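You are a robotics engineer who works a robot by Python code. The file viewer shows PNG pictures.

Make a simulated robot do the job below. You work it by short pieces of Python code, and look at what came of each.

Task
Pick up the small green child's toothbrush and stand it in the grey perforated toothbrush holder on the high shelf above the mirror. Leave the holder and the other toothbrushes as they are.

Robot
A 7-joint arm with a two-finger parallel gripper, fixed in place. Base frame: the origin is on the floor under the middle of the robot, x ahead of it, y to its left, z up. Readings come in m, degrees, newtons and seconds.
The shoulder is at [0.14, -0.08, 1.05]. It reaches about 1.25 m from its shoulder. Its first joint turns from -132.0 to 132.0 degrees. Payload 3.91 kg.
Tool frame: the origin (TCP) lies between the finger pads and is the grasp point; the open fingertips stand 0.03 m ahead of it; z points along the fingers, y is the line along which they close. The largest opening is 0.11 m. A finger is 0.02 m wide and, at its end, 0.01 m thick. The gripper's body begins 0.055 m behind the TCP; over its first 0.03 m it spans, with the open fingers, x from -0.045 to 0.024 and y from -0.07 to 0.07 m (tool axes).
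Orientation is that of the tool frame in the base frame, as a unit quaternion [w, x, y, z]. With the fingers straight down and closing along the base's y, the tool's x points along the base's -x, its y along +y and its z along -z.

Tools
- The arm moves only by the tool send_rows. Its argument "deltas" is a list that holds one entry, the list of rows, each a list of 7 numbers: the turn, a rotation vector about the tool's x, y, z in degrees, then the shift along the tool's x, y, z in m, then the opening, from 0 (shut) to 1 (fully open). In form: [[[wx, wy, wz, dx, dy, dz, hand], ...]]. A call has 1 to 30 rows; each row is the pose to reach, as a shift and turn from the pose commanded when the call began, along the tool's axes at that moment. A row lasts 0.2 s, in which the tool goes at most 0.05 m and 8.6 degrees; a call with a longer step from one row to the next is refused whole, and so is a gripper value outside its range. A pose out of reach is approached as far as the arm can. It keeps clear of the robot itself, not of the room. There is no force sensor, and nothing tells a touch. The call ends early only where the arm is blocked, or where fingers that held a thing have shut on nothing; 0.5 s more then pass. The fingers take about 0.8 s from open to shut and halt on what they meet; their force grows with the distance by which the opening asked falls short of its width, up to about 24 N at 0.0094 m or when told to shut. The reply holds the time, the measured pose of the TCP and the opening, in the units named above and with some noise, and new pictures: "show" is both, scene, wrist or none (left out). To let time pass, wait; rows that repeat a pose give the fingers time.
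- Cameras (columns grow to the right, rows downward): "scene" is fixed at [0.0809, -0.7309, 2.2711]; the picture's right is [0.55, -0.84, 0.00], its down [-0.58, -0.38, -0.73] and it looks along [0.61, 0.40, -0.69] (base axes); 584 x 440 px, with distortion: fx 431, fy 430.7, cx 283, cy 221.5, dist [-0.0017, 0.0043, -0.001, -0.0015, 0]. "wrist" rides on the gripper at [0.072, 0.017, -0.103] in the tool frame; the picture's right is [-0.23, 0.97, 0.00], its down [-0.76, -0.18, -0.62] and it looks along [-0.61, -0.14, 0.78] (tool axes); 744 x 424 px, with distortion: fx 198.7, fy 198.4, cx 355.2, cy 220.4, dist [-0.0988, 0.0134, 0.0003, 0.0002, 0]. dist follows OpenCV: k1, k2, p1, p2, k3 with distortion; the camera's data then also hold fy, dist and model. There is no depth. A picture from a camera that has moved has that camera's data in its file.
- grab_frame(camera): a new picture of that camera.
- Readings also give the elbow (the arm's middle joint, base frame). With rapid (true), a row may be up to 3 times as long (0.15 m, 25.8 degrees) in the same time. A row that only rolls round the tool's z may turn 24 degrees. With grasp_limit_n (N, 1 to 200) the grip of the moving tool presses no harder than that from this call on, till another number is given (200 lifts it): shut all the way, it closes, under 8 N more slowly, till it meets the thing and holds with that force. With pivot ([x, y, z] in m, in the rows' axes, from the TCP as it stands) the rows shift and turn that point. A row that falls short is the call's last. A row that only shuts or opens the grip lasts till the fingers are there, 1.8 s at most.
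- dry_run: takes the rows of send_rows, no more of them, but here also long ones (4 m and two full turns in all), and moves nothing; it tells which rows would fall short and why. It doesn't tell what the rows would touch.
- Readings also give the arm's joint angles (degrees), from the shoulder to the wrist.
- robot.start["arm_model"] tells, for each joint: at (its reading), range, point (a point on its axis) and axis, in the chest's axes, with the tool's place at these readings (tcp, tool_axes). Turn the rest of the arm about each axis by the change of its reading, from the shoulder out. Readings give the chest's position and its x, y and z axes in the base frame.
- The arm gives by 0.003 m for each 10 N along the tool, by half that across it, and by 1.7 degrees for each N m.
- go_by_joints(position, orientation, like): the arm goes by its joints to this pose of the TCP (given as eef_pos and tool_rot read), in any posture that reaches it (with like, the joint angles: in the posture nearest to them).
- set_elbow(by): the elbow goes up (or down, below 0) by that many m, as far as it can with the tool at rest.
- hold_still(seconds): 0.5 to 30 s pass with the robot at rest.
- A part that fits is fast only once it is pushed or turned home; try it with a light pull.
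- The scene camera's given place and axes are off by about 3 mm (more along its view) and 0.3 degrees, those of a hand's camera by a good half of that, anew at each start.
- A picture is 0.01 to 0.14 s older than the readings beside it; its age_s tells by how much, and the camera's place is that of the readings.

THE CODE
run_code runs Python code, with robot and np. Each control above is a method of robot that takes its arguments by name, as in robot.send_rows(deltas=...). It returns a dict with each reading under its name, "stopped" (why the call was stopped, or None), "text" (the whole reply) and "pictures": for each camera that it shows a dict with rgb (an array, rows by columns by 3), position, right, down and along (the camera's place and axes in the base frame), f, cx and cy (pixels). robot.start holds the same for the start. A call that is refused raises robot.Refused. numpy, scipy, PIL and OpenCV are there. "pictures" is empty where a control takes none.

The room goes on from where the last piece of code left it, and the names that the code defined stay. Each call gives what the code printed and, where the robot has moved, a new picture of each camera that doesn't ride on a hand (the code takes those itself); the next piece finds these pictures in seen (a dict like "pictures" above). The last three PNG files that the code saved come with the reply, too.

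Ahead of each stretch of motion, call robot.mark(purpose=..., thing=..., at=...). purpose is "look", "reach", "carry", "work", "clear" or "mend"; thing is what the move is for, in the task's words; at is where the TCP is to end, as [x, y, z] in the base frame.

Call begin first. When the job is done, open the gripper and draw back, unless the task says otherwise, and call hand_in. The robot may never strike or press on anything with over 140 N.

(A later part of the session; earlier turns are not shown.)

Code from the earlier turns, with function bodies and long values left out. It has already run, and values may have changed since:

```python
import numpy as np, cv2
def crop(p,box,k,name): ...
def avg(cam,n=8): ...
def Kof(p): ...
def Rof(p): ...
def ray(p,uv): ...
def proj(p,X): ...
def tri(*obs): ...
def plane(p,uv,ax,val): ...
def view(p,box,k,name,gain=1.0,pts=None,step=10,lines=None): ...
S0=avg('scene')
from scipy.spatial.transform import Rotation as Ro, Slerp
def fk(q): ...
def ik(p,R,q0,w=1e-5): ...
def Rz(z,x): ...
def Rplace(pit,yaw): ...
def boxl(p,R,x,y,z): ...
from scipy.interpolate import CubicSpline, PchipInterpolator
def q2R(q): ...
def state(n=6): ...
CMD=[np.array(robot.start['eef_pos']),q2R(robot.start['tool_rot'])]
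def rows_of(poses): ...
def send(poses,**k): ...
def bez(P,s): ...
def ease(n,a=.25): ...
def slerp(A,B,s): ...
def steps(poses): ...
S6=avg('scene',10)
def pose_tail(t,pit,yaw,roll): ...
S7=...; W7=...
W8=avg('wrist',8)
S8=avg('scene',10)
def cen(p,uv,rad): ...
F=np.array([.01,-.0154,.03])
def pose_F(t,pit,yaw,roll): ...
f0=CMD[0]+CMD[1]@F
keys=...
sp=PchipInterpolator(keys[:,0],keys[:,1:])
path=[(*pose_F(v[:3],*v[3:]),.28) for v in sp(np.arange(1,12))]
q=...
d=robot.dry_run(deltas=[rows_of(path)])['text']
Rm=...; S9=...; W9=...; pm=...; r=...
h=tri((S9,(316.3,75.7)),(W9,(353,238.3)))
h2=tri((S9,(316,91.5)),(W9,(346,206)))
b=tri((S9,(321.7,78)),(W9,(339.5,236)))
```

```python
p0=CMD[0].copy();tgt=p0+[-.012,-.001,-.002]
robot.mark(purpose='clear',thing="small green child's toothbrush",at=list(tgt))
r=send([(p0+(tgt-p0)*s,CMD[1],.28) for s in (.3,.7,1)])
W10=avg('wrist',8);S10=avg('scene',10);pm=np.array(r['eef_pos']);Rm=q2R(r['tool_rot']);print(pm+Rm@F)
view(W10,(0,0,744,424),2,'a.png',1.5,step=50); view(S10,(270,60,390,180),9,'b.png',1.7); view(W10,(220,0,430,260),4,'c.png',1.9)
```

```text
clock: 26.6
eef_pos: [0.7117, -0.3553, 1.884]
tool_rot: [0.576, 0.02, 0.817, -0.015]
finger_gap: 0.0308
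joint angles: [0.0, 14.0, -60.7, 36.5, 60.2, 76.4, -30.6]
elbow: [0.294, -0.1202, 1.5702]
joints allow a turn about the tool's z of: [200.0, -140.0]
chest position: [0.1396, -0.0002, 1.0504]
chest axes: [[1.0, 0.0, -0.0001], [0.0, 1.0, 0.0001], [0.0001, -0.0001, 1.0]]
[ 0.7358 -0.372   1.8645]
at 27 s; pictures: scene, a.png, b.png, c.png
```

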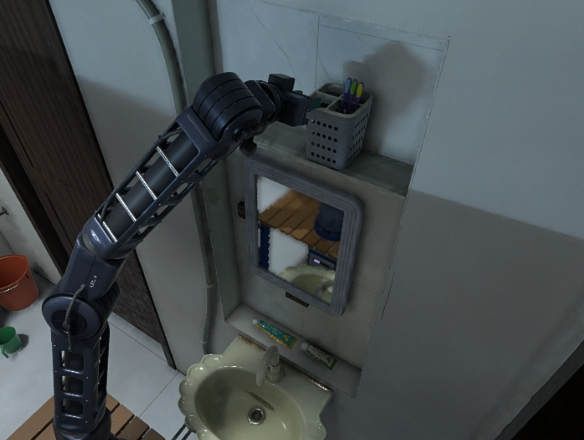

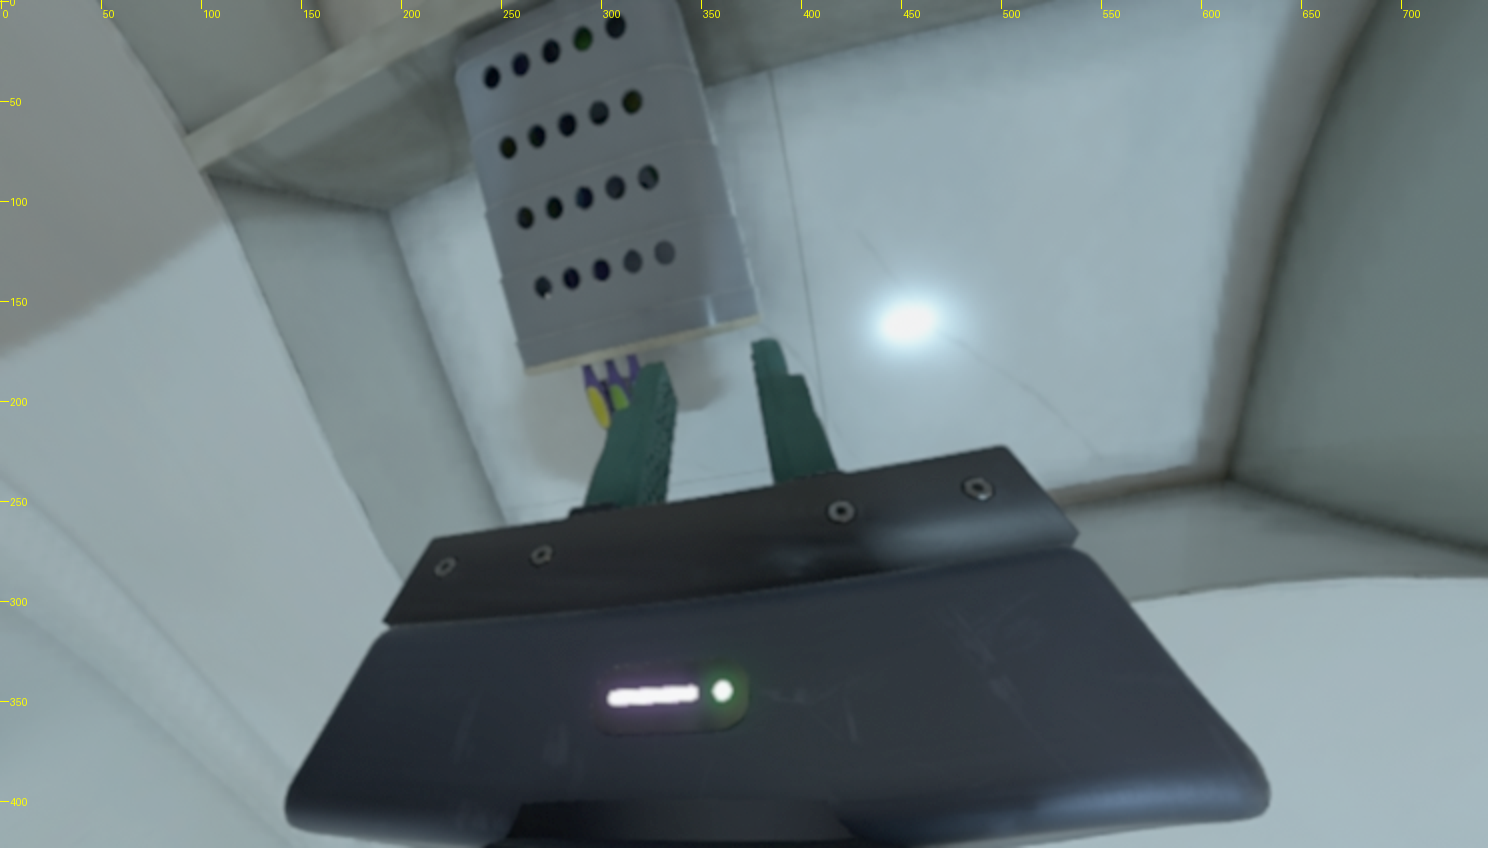

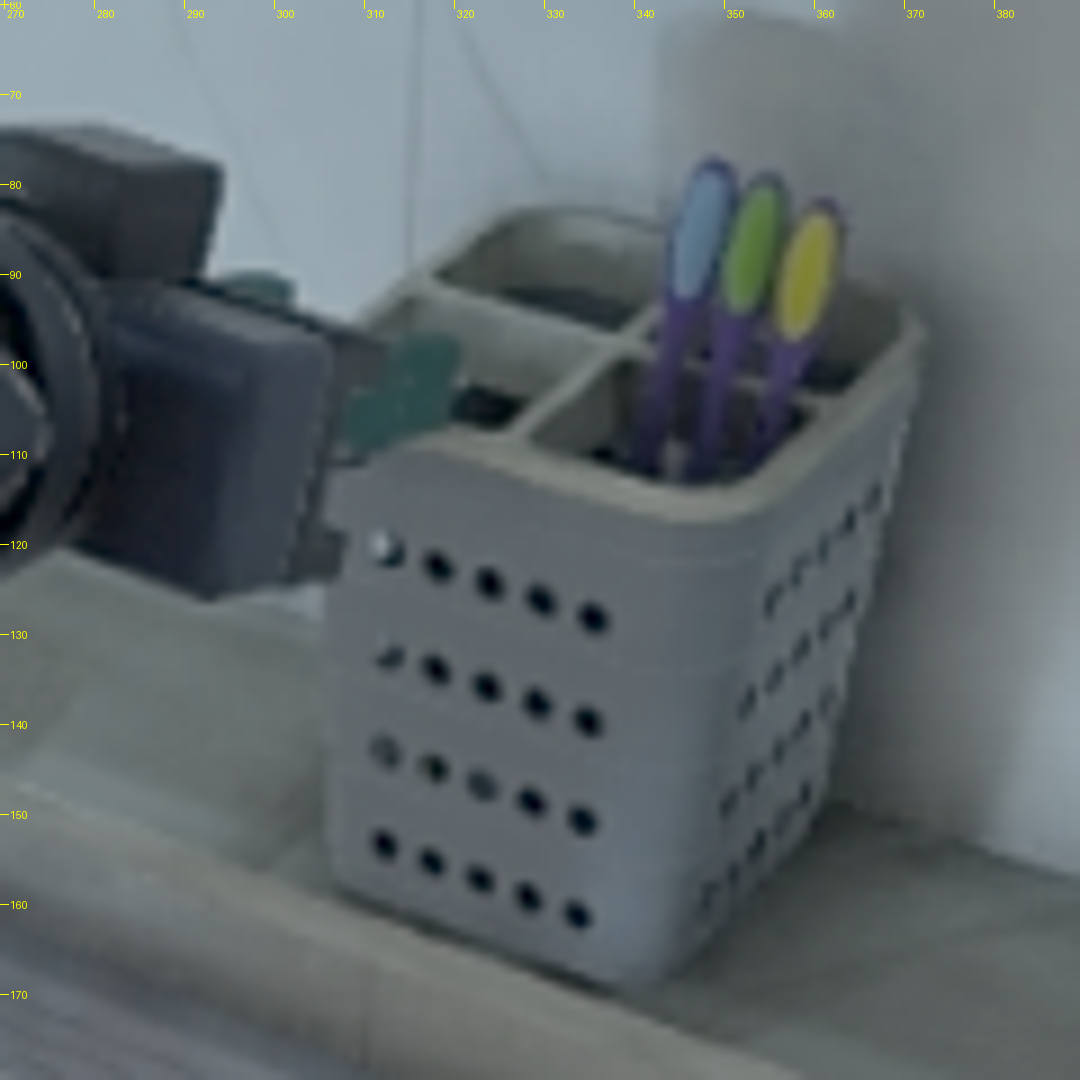

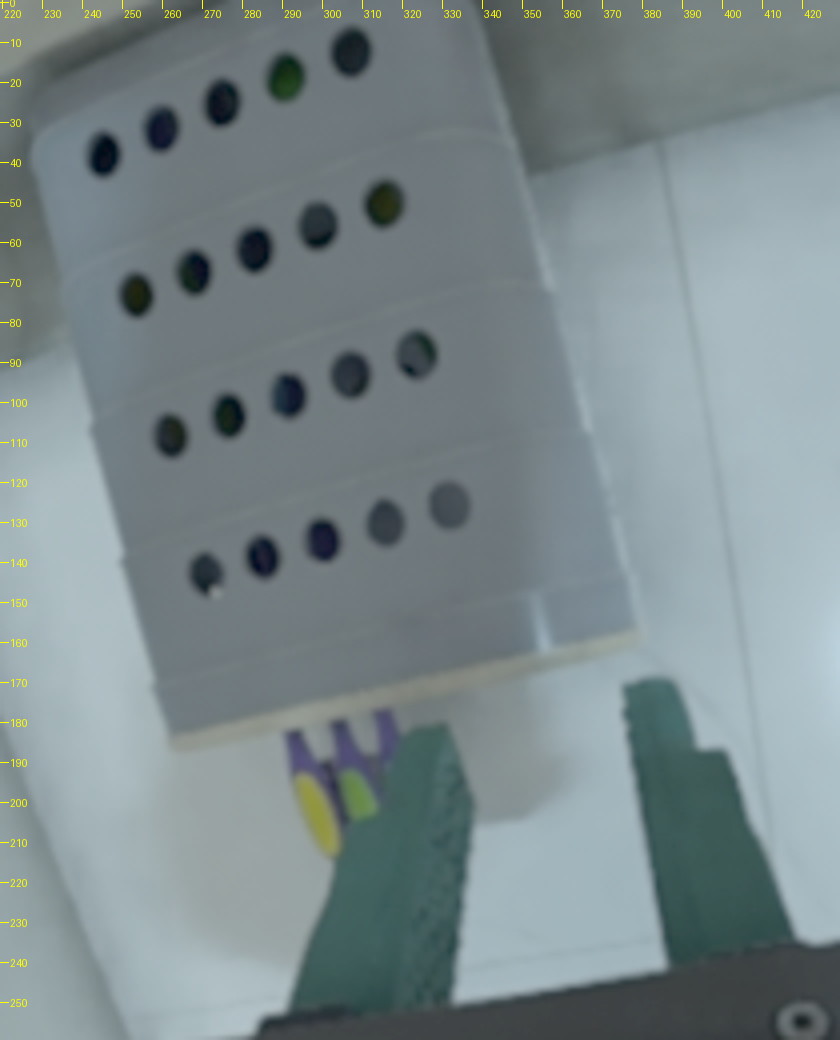

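```python
p0=CMD[0].copy();tgt=p0+[-.11,.02,.01]
robot.mark(purpose='clear',thing="small green child's toothbrush",at=list(tgt))
r=send([(p0+(tgt-p0)*s,CMD[1],.28+.72*np.clip((s-.15)/.7,0,1)) for s in ease(7,.3)])
W11=avg('wrist',12);S11=avg('scene',16)
view(W11,(230,40,420,210),6,'a.png',1.9); view(S11,(295,70,385,175),10,'b.png',2.0); view(S11,(170,280,390,440),5,'c.png',1.4)
```

```text
clock: 28.6
eef_pos: [0.6026, -0.3362, 1.8948]
tool_rot: [0.575, 0.02, 0.818, -0.014]
finger_gap: 0.1101
joint angles: [-20.3, -3.4, -55.6, 49.0, 31.2, 70.4, -26.6]
elbow: [0.1467, -0.1144, 1.5911]
joints allow a turn about the tool's z of: [200.0, -150.0]
chest position: [0.1396, -0.0001, 1.0504]
chest axes: [[1.0, 0.0, -0.0001], [0.0, 1.0, 0.0], [0.0001, 0.0, 1.0]]
at 29 s; pictures: scene, a.png, b.png, c.png
```

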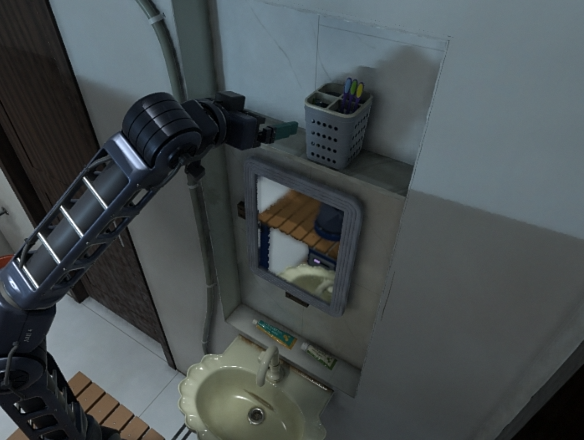

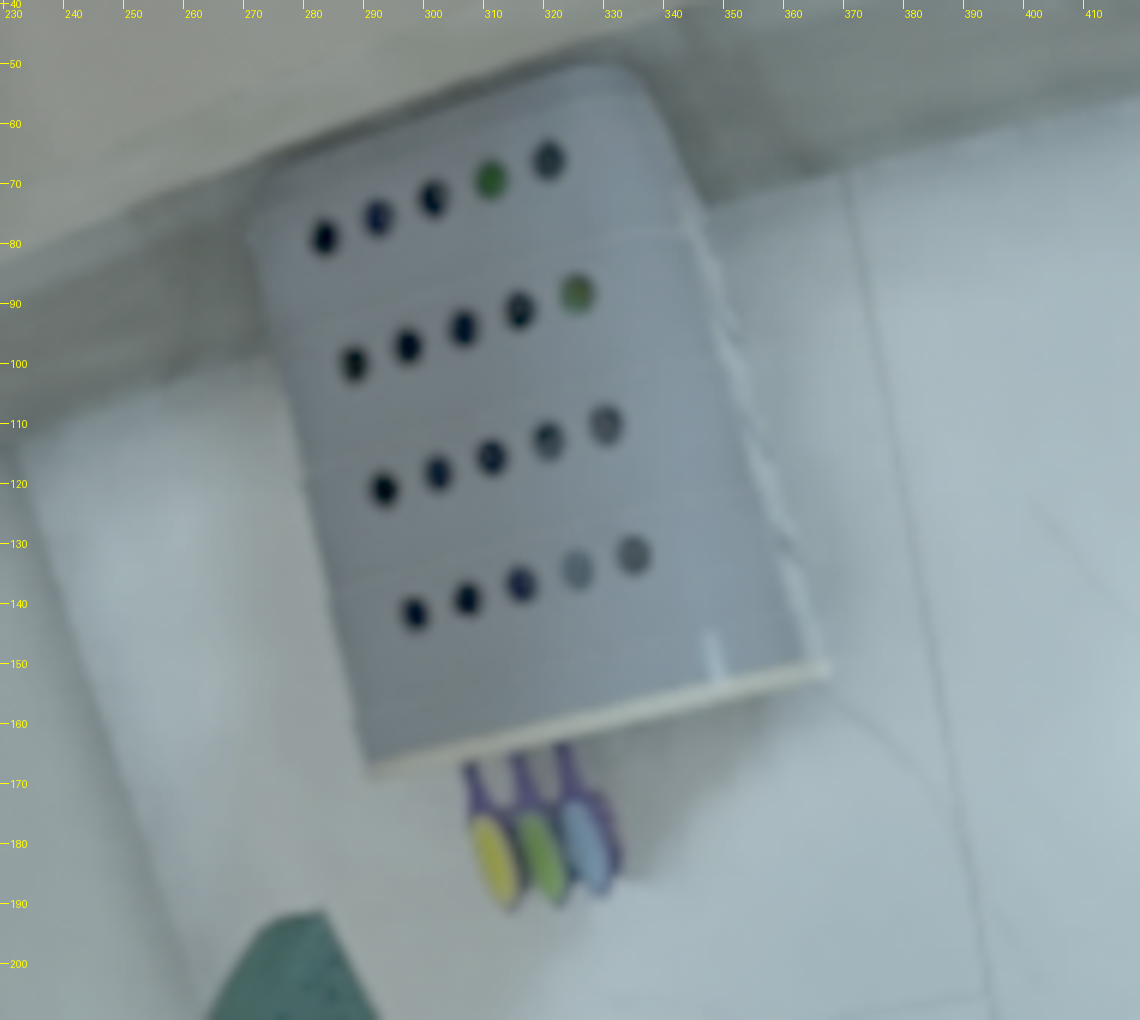

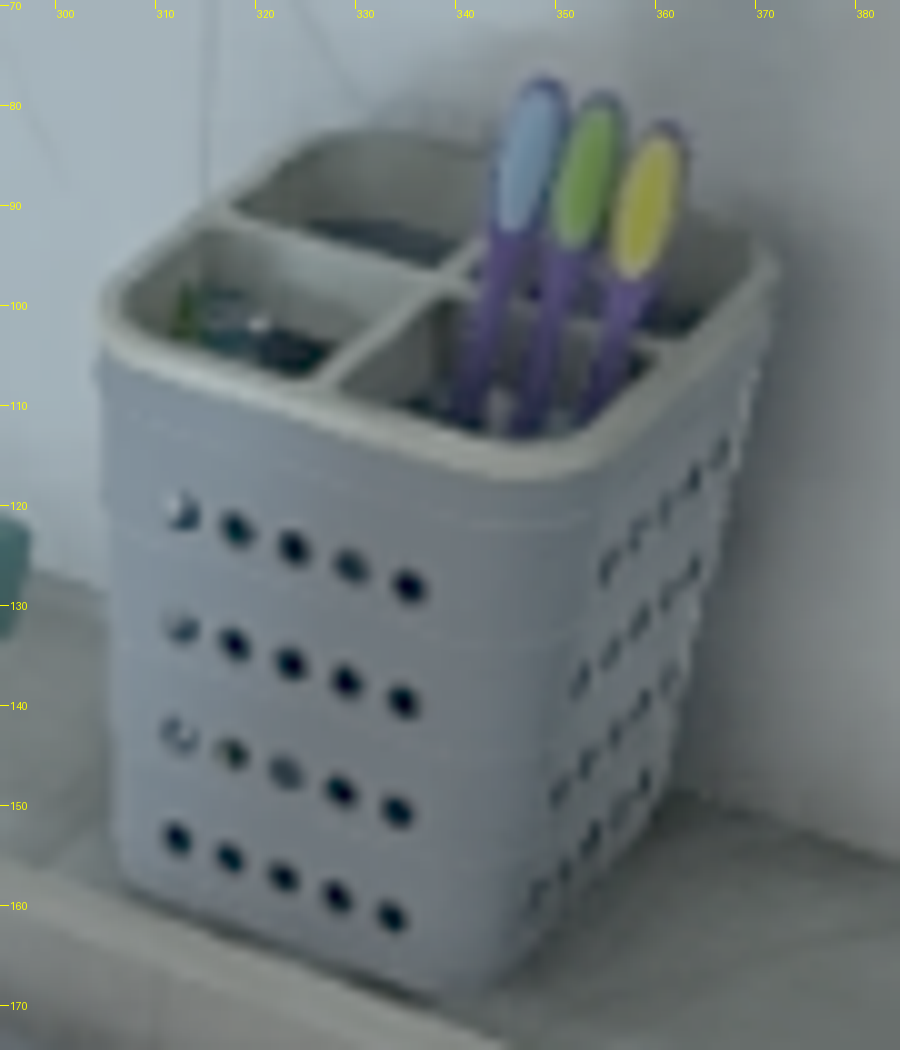

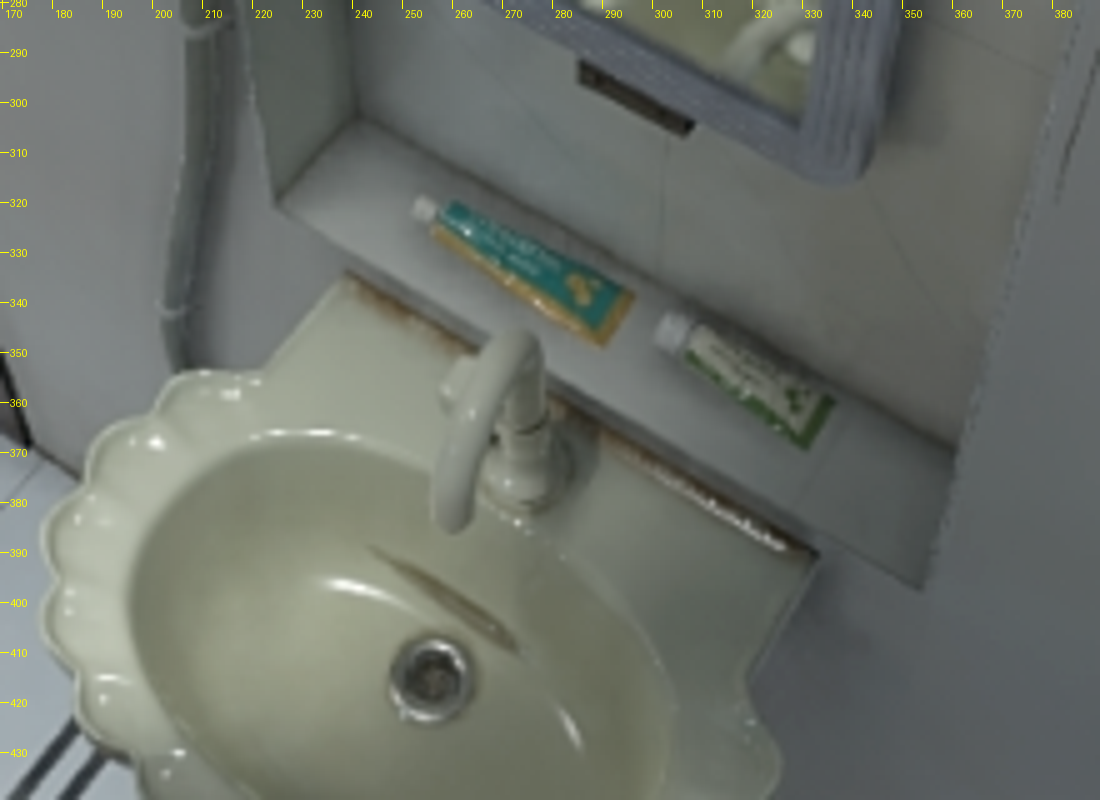

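```python
hd=plane(S11,(313,97.5),1,-.343);print(hd)
for x in (.76,.77,.78):
    t=plane(W11,(311.3,69.3),0,x);d=hd-t;print(t,np.linalg.norm(d).round(3),np.degrees(np.arccos(d[2]/np.linalg.norm(d))).round(1))
print(cen(S0,(335.5,161.3),2.8),cen(S11,(333.7,161.2),2.8),cen(S8,(333.7,161.2),2.8))
```

```text
[ 0.7871 -0.343   1.8552]
[ 0.76   -0.3793  1.7418] 0.122 21.8
[ 0.77   -0.3817  1.7376] 0.125 19.8
[ 0.78   -0.3841  1.7333] 0.129 18.9
[335.5166 161.5631] [333.641  161.3528] [333.5431 161.3658]
at 29 s; pictures: none, as the robot has not moved
```

Request:
hand_in()

```text
Handed in.
```

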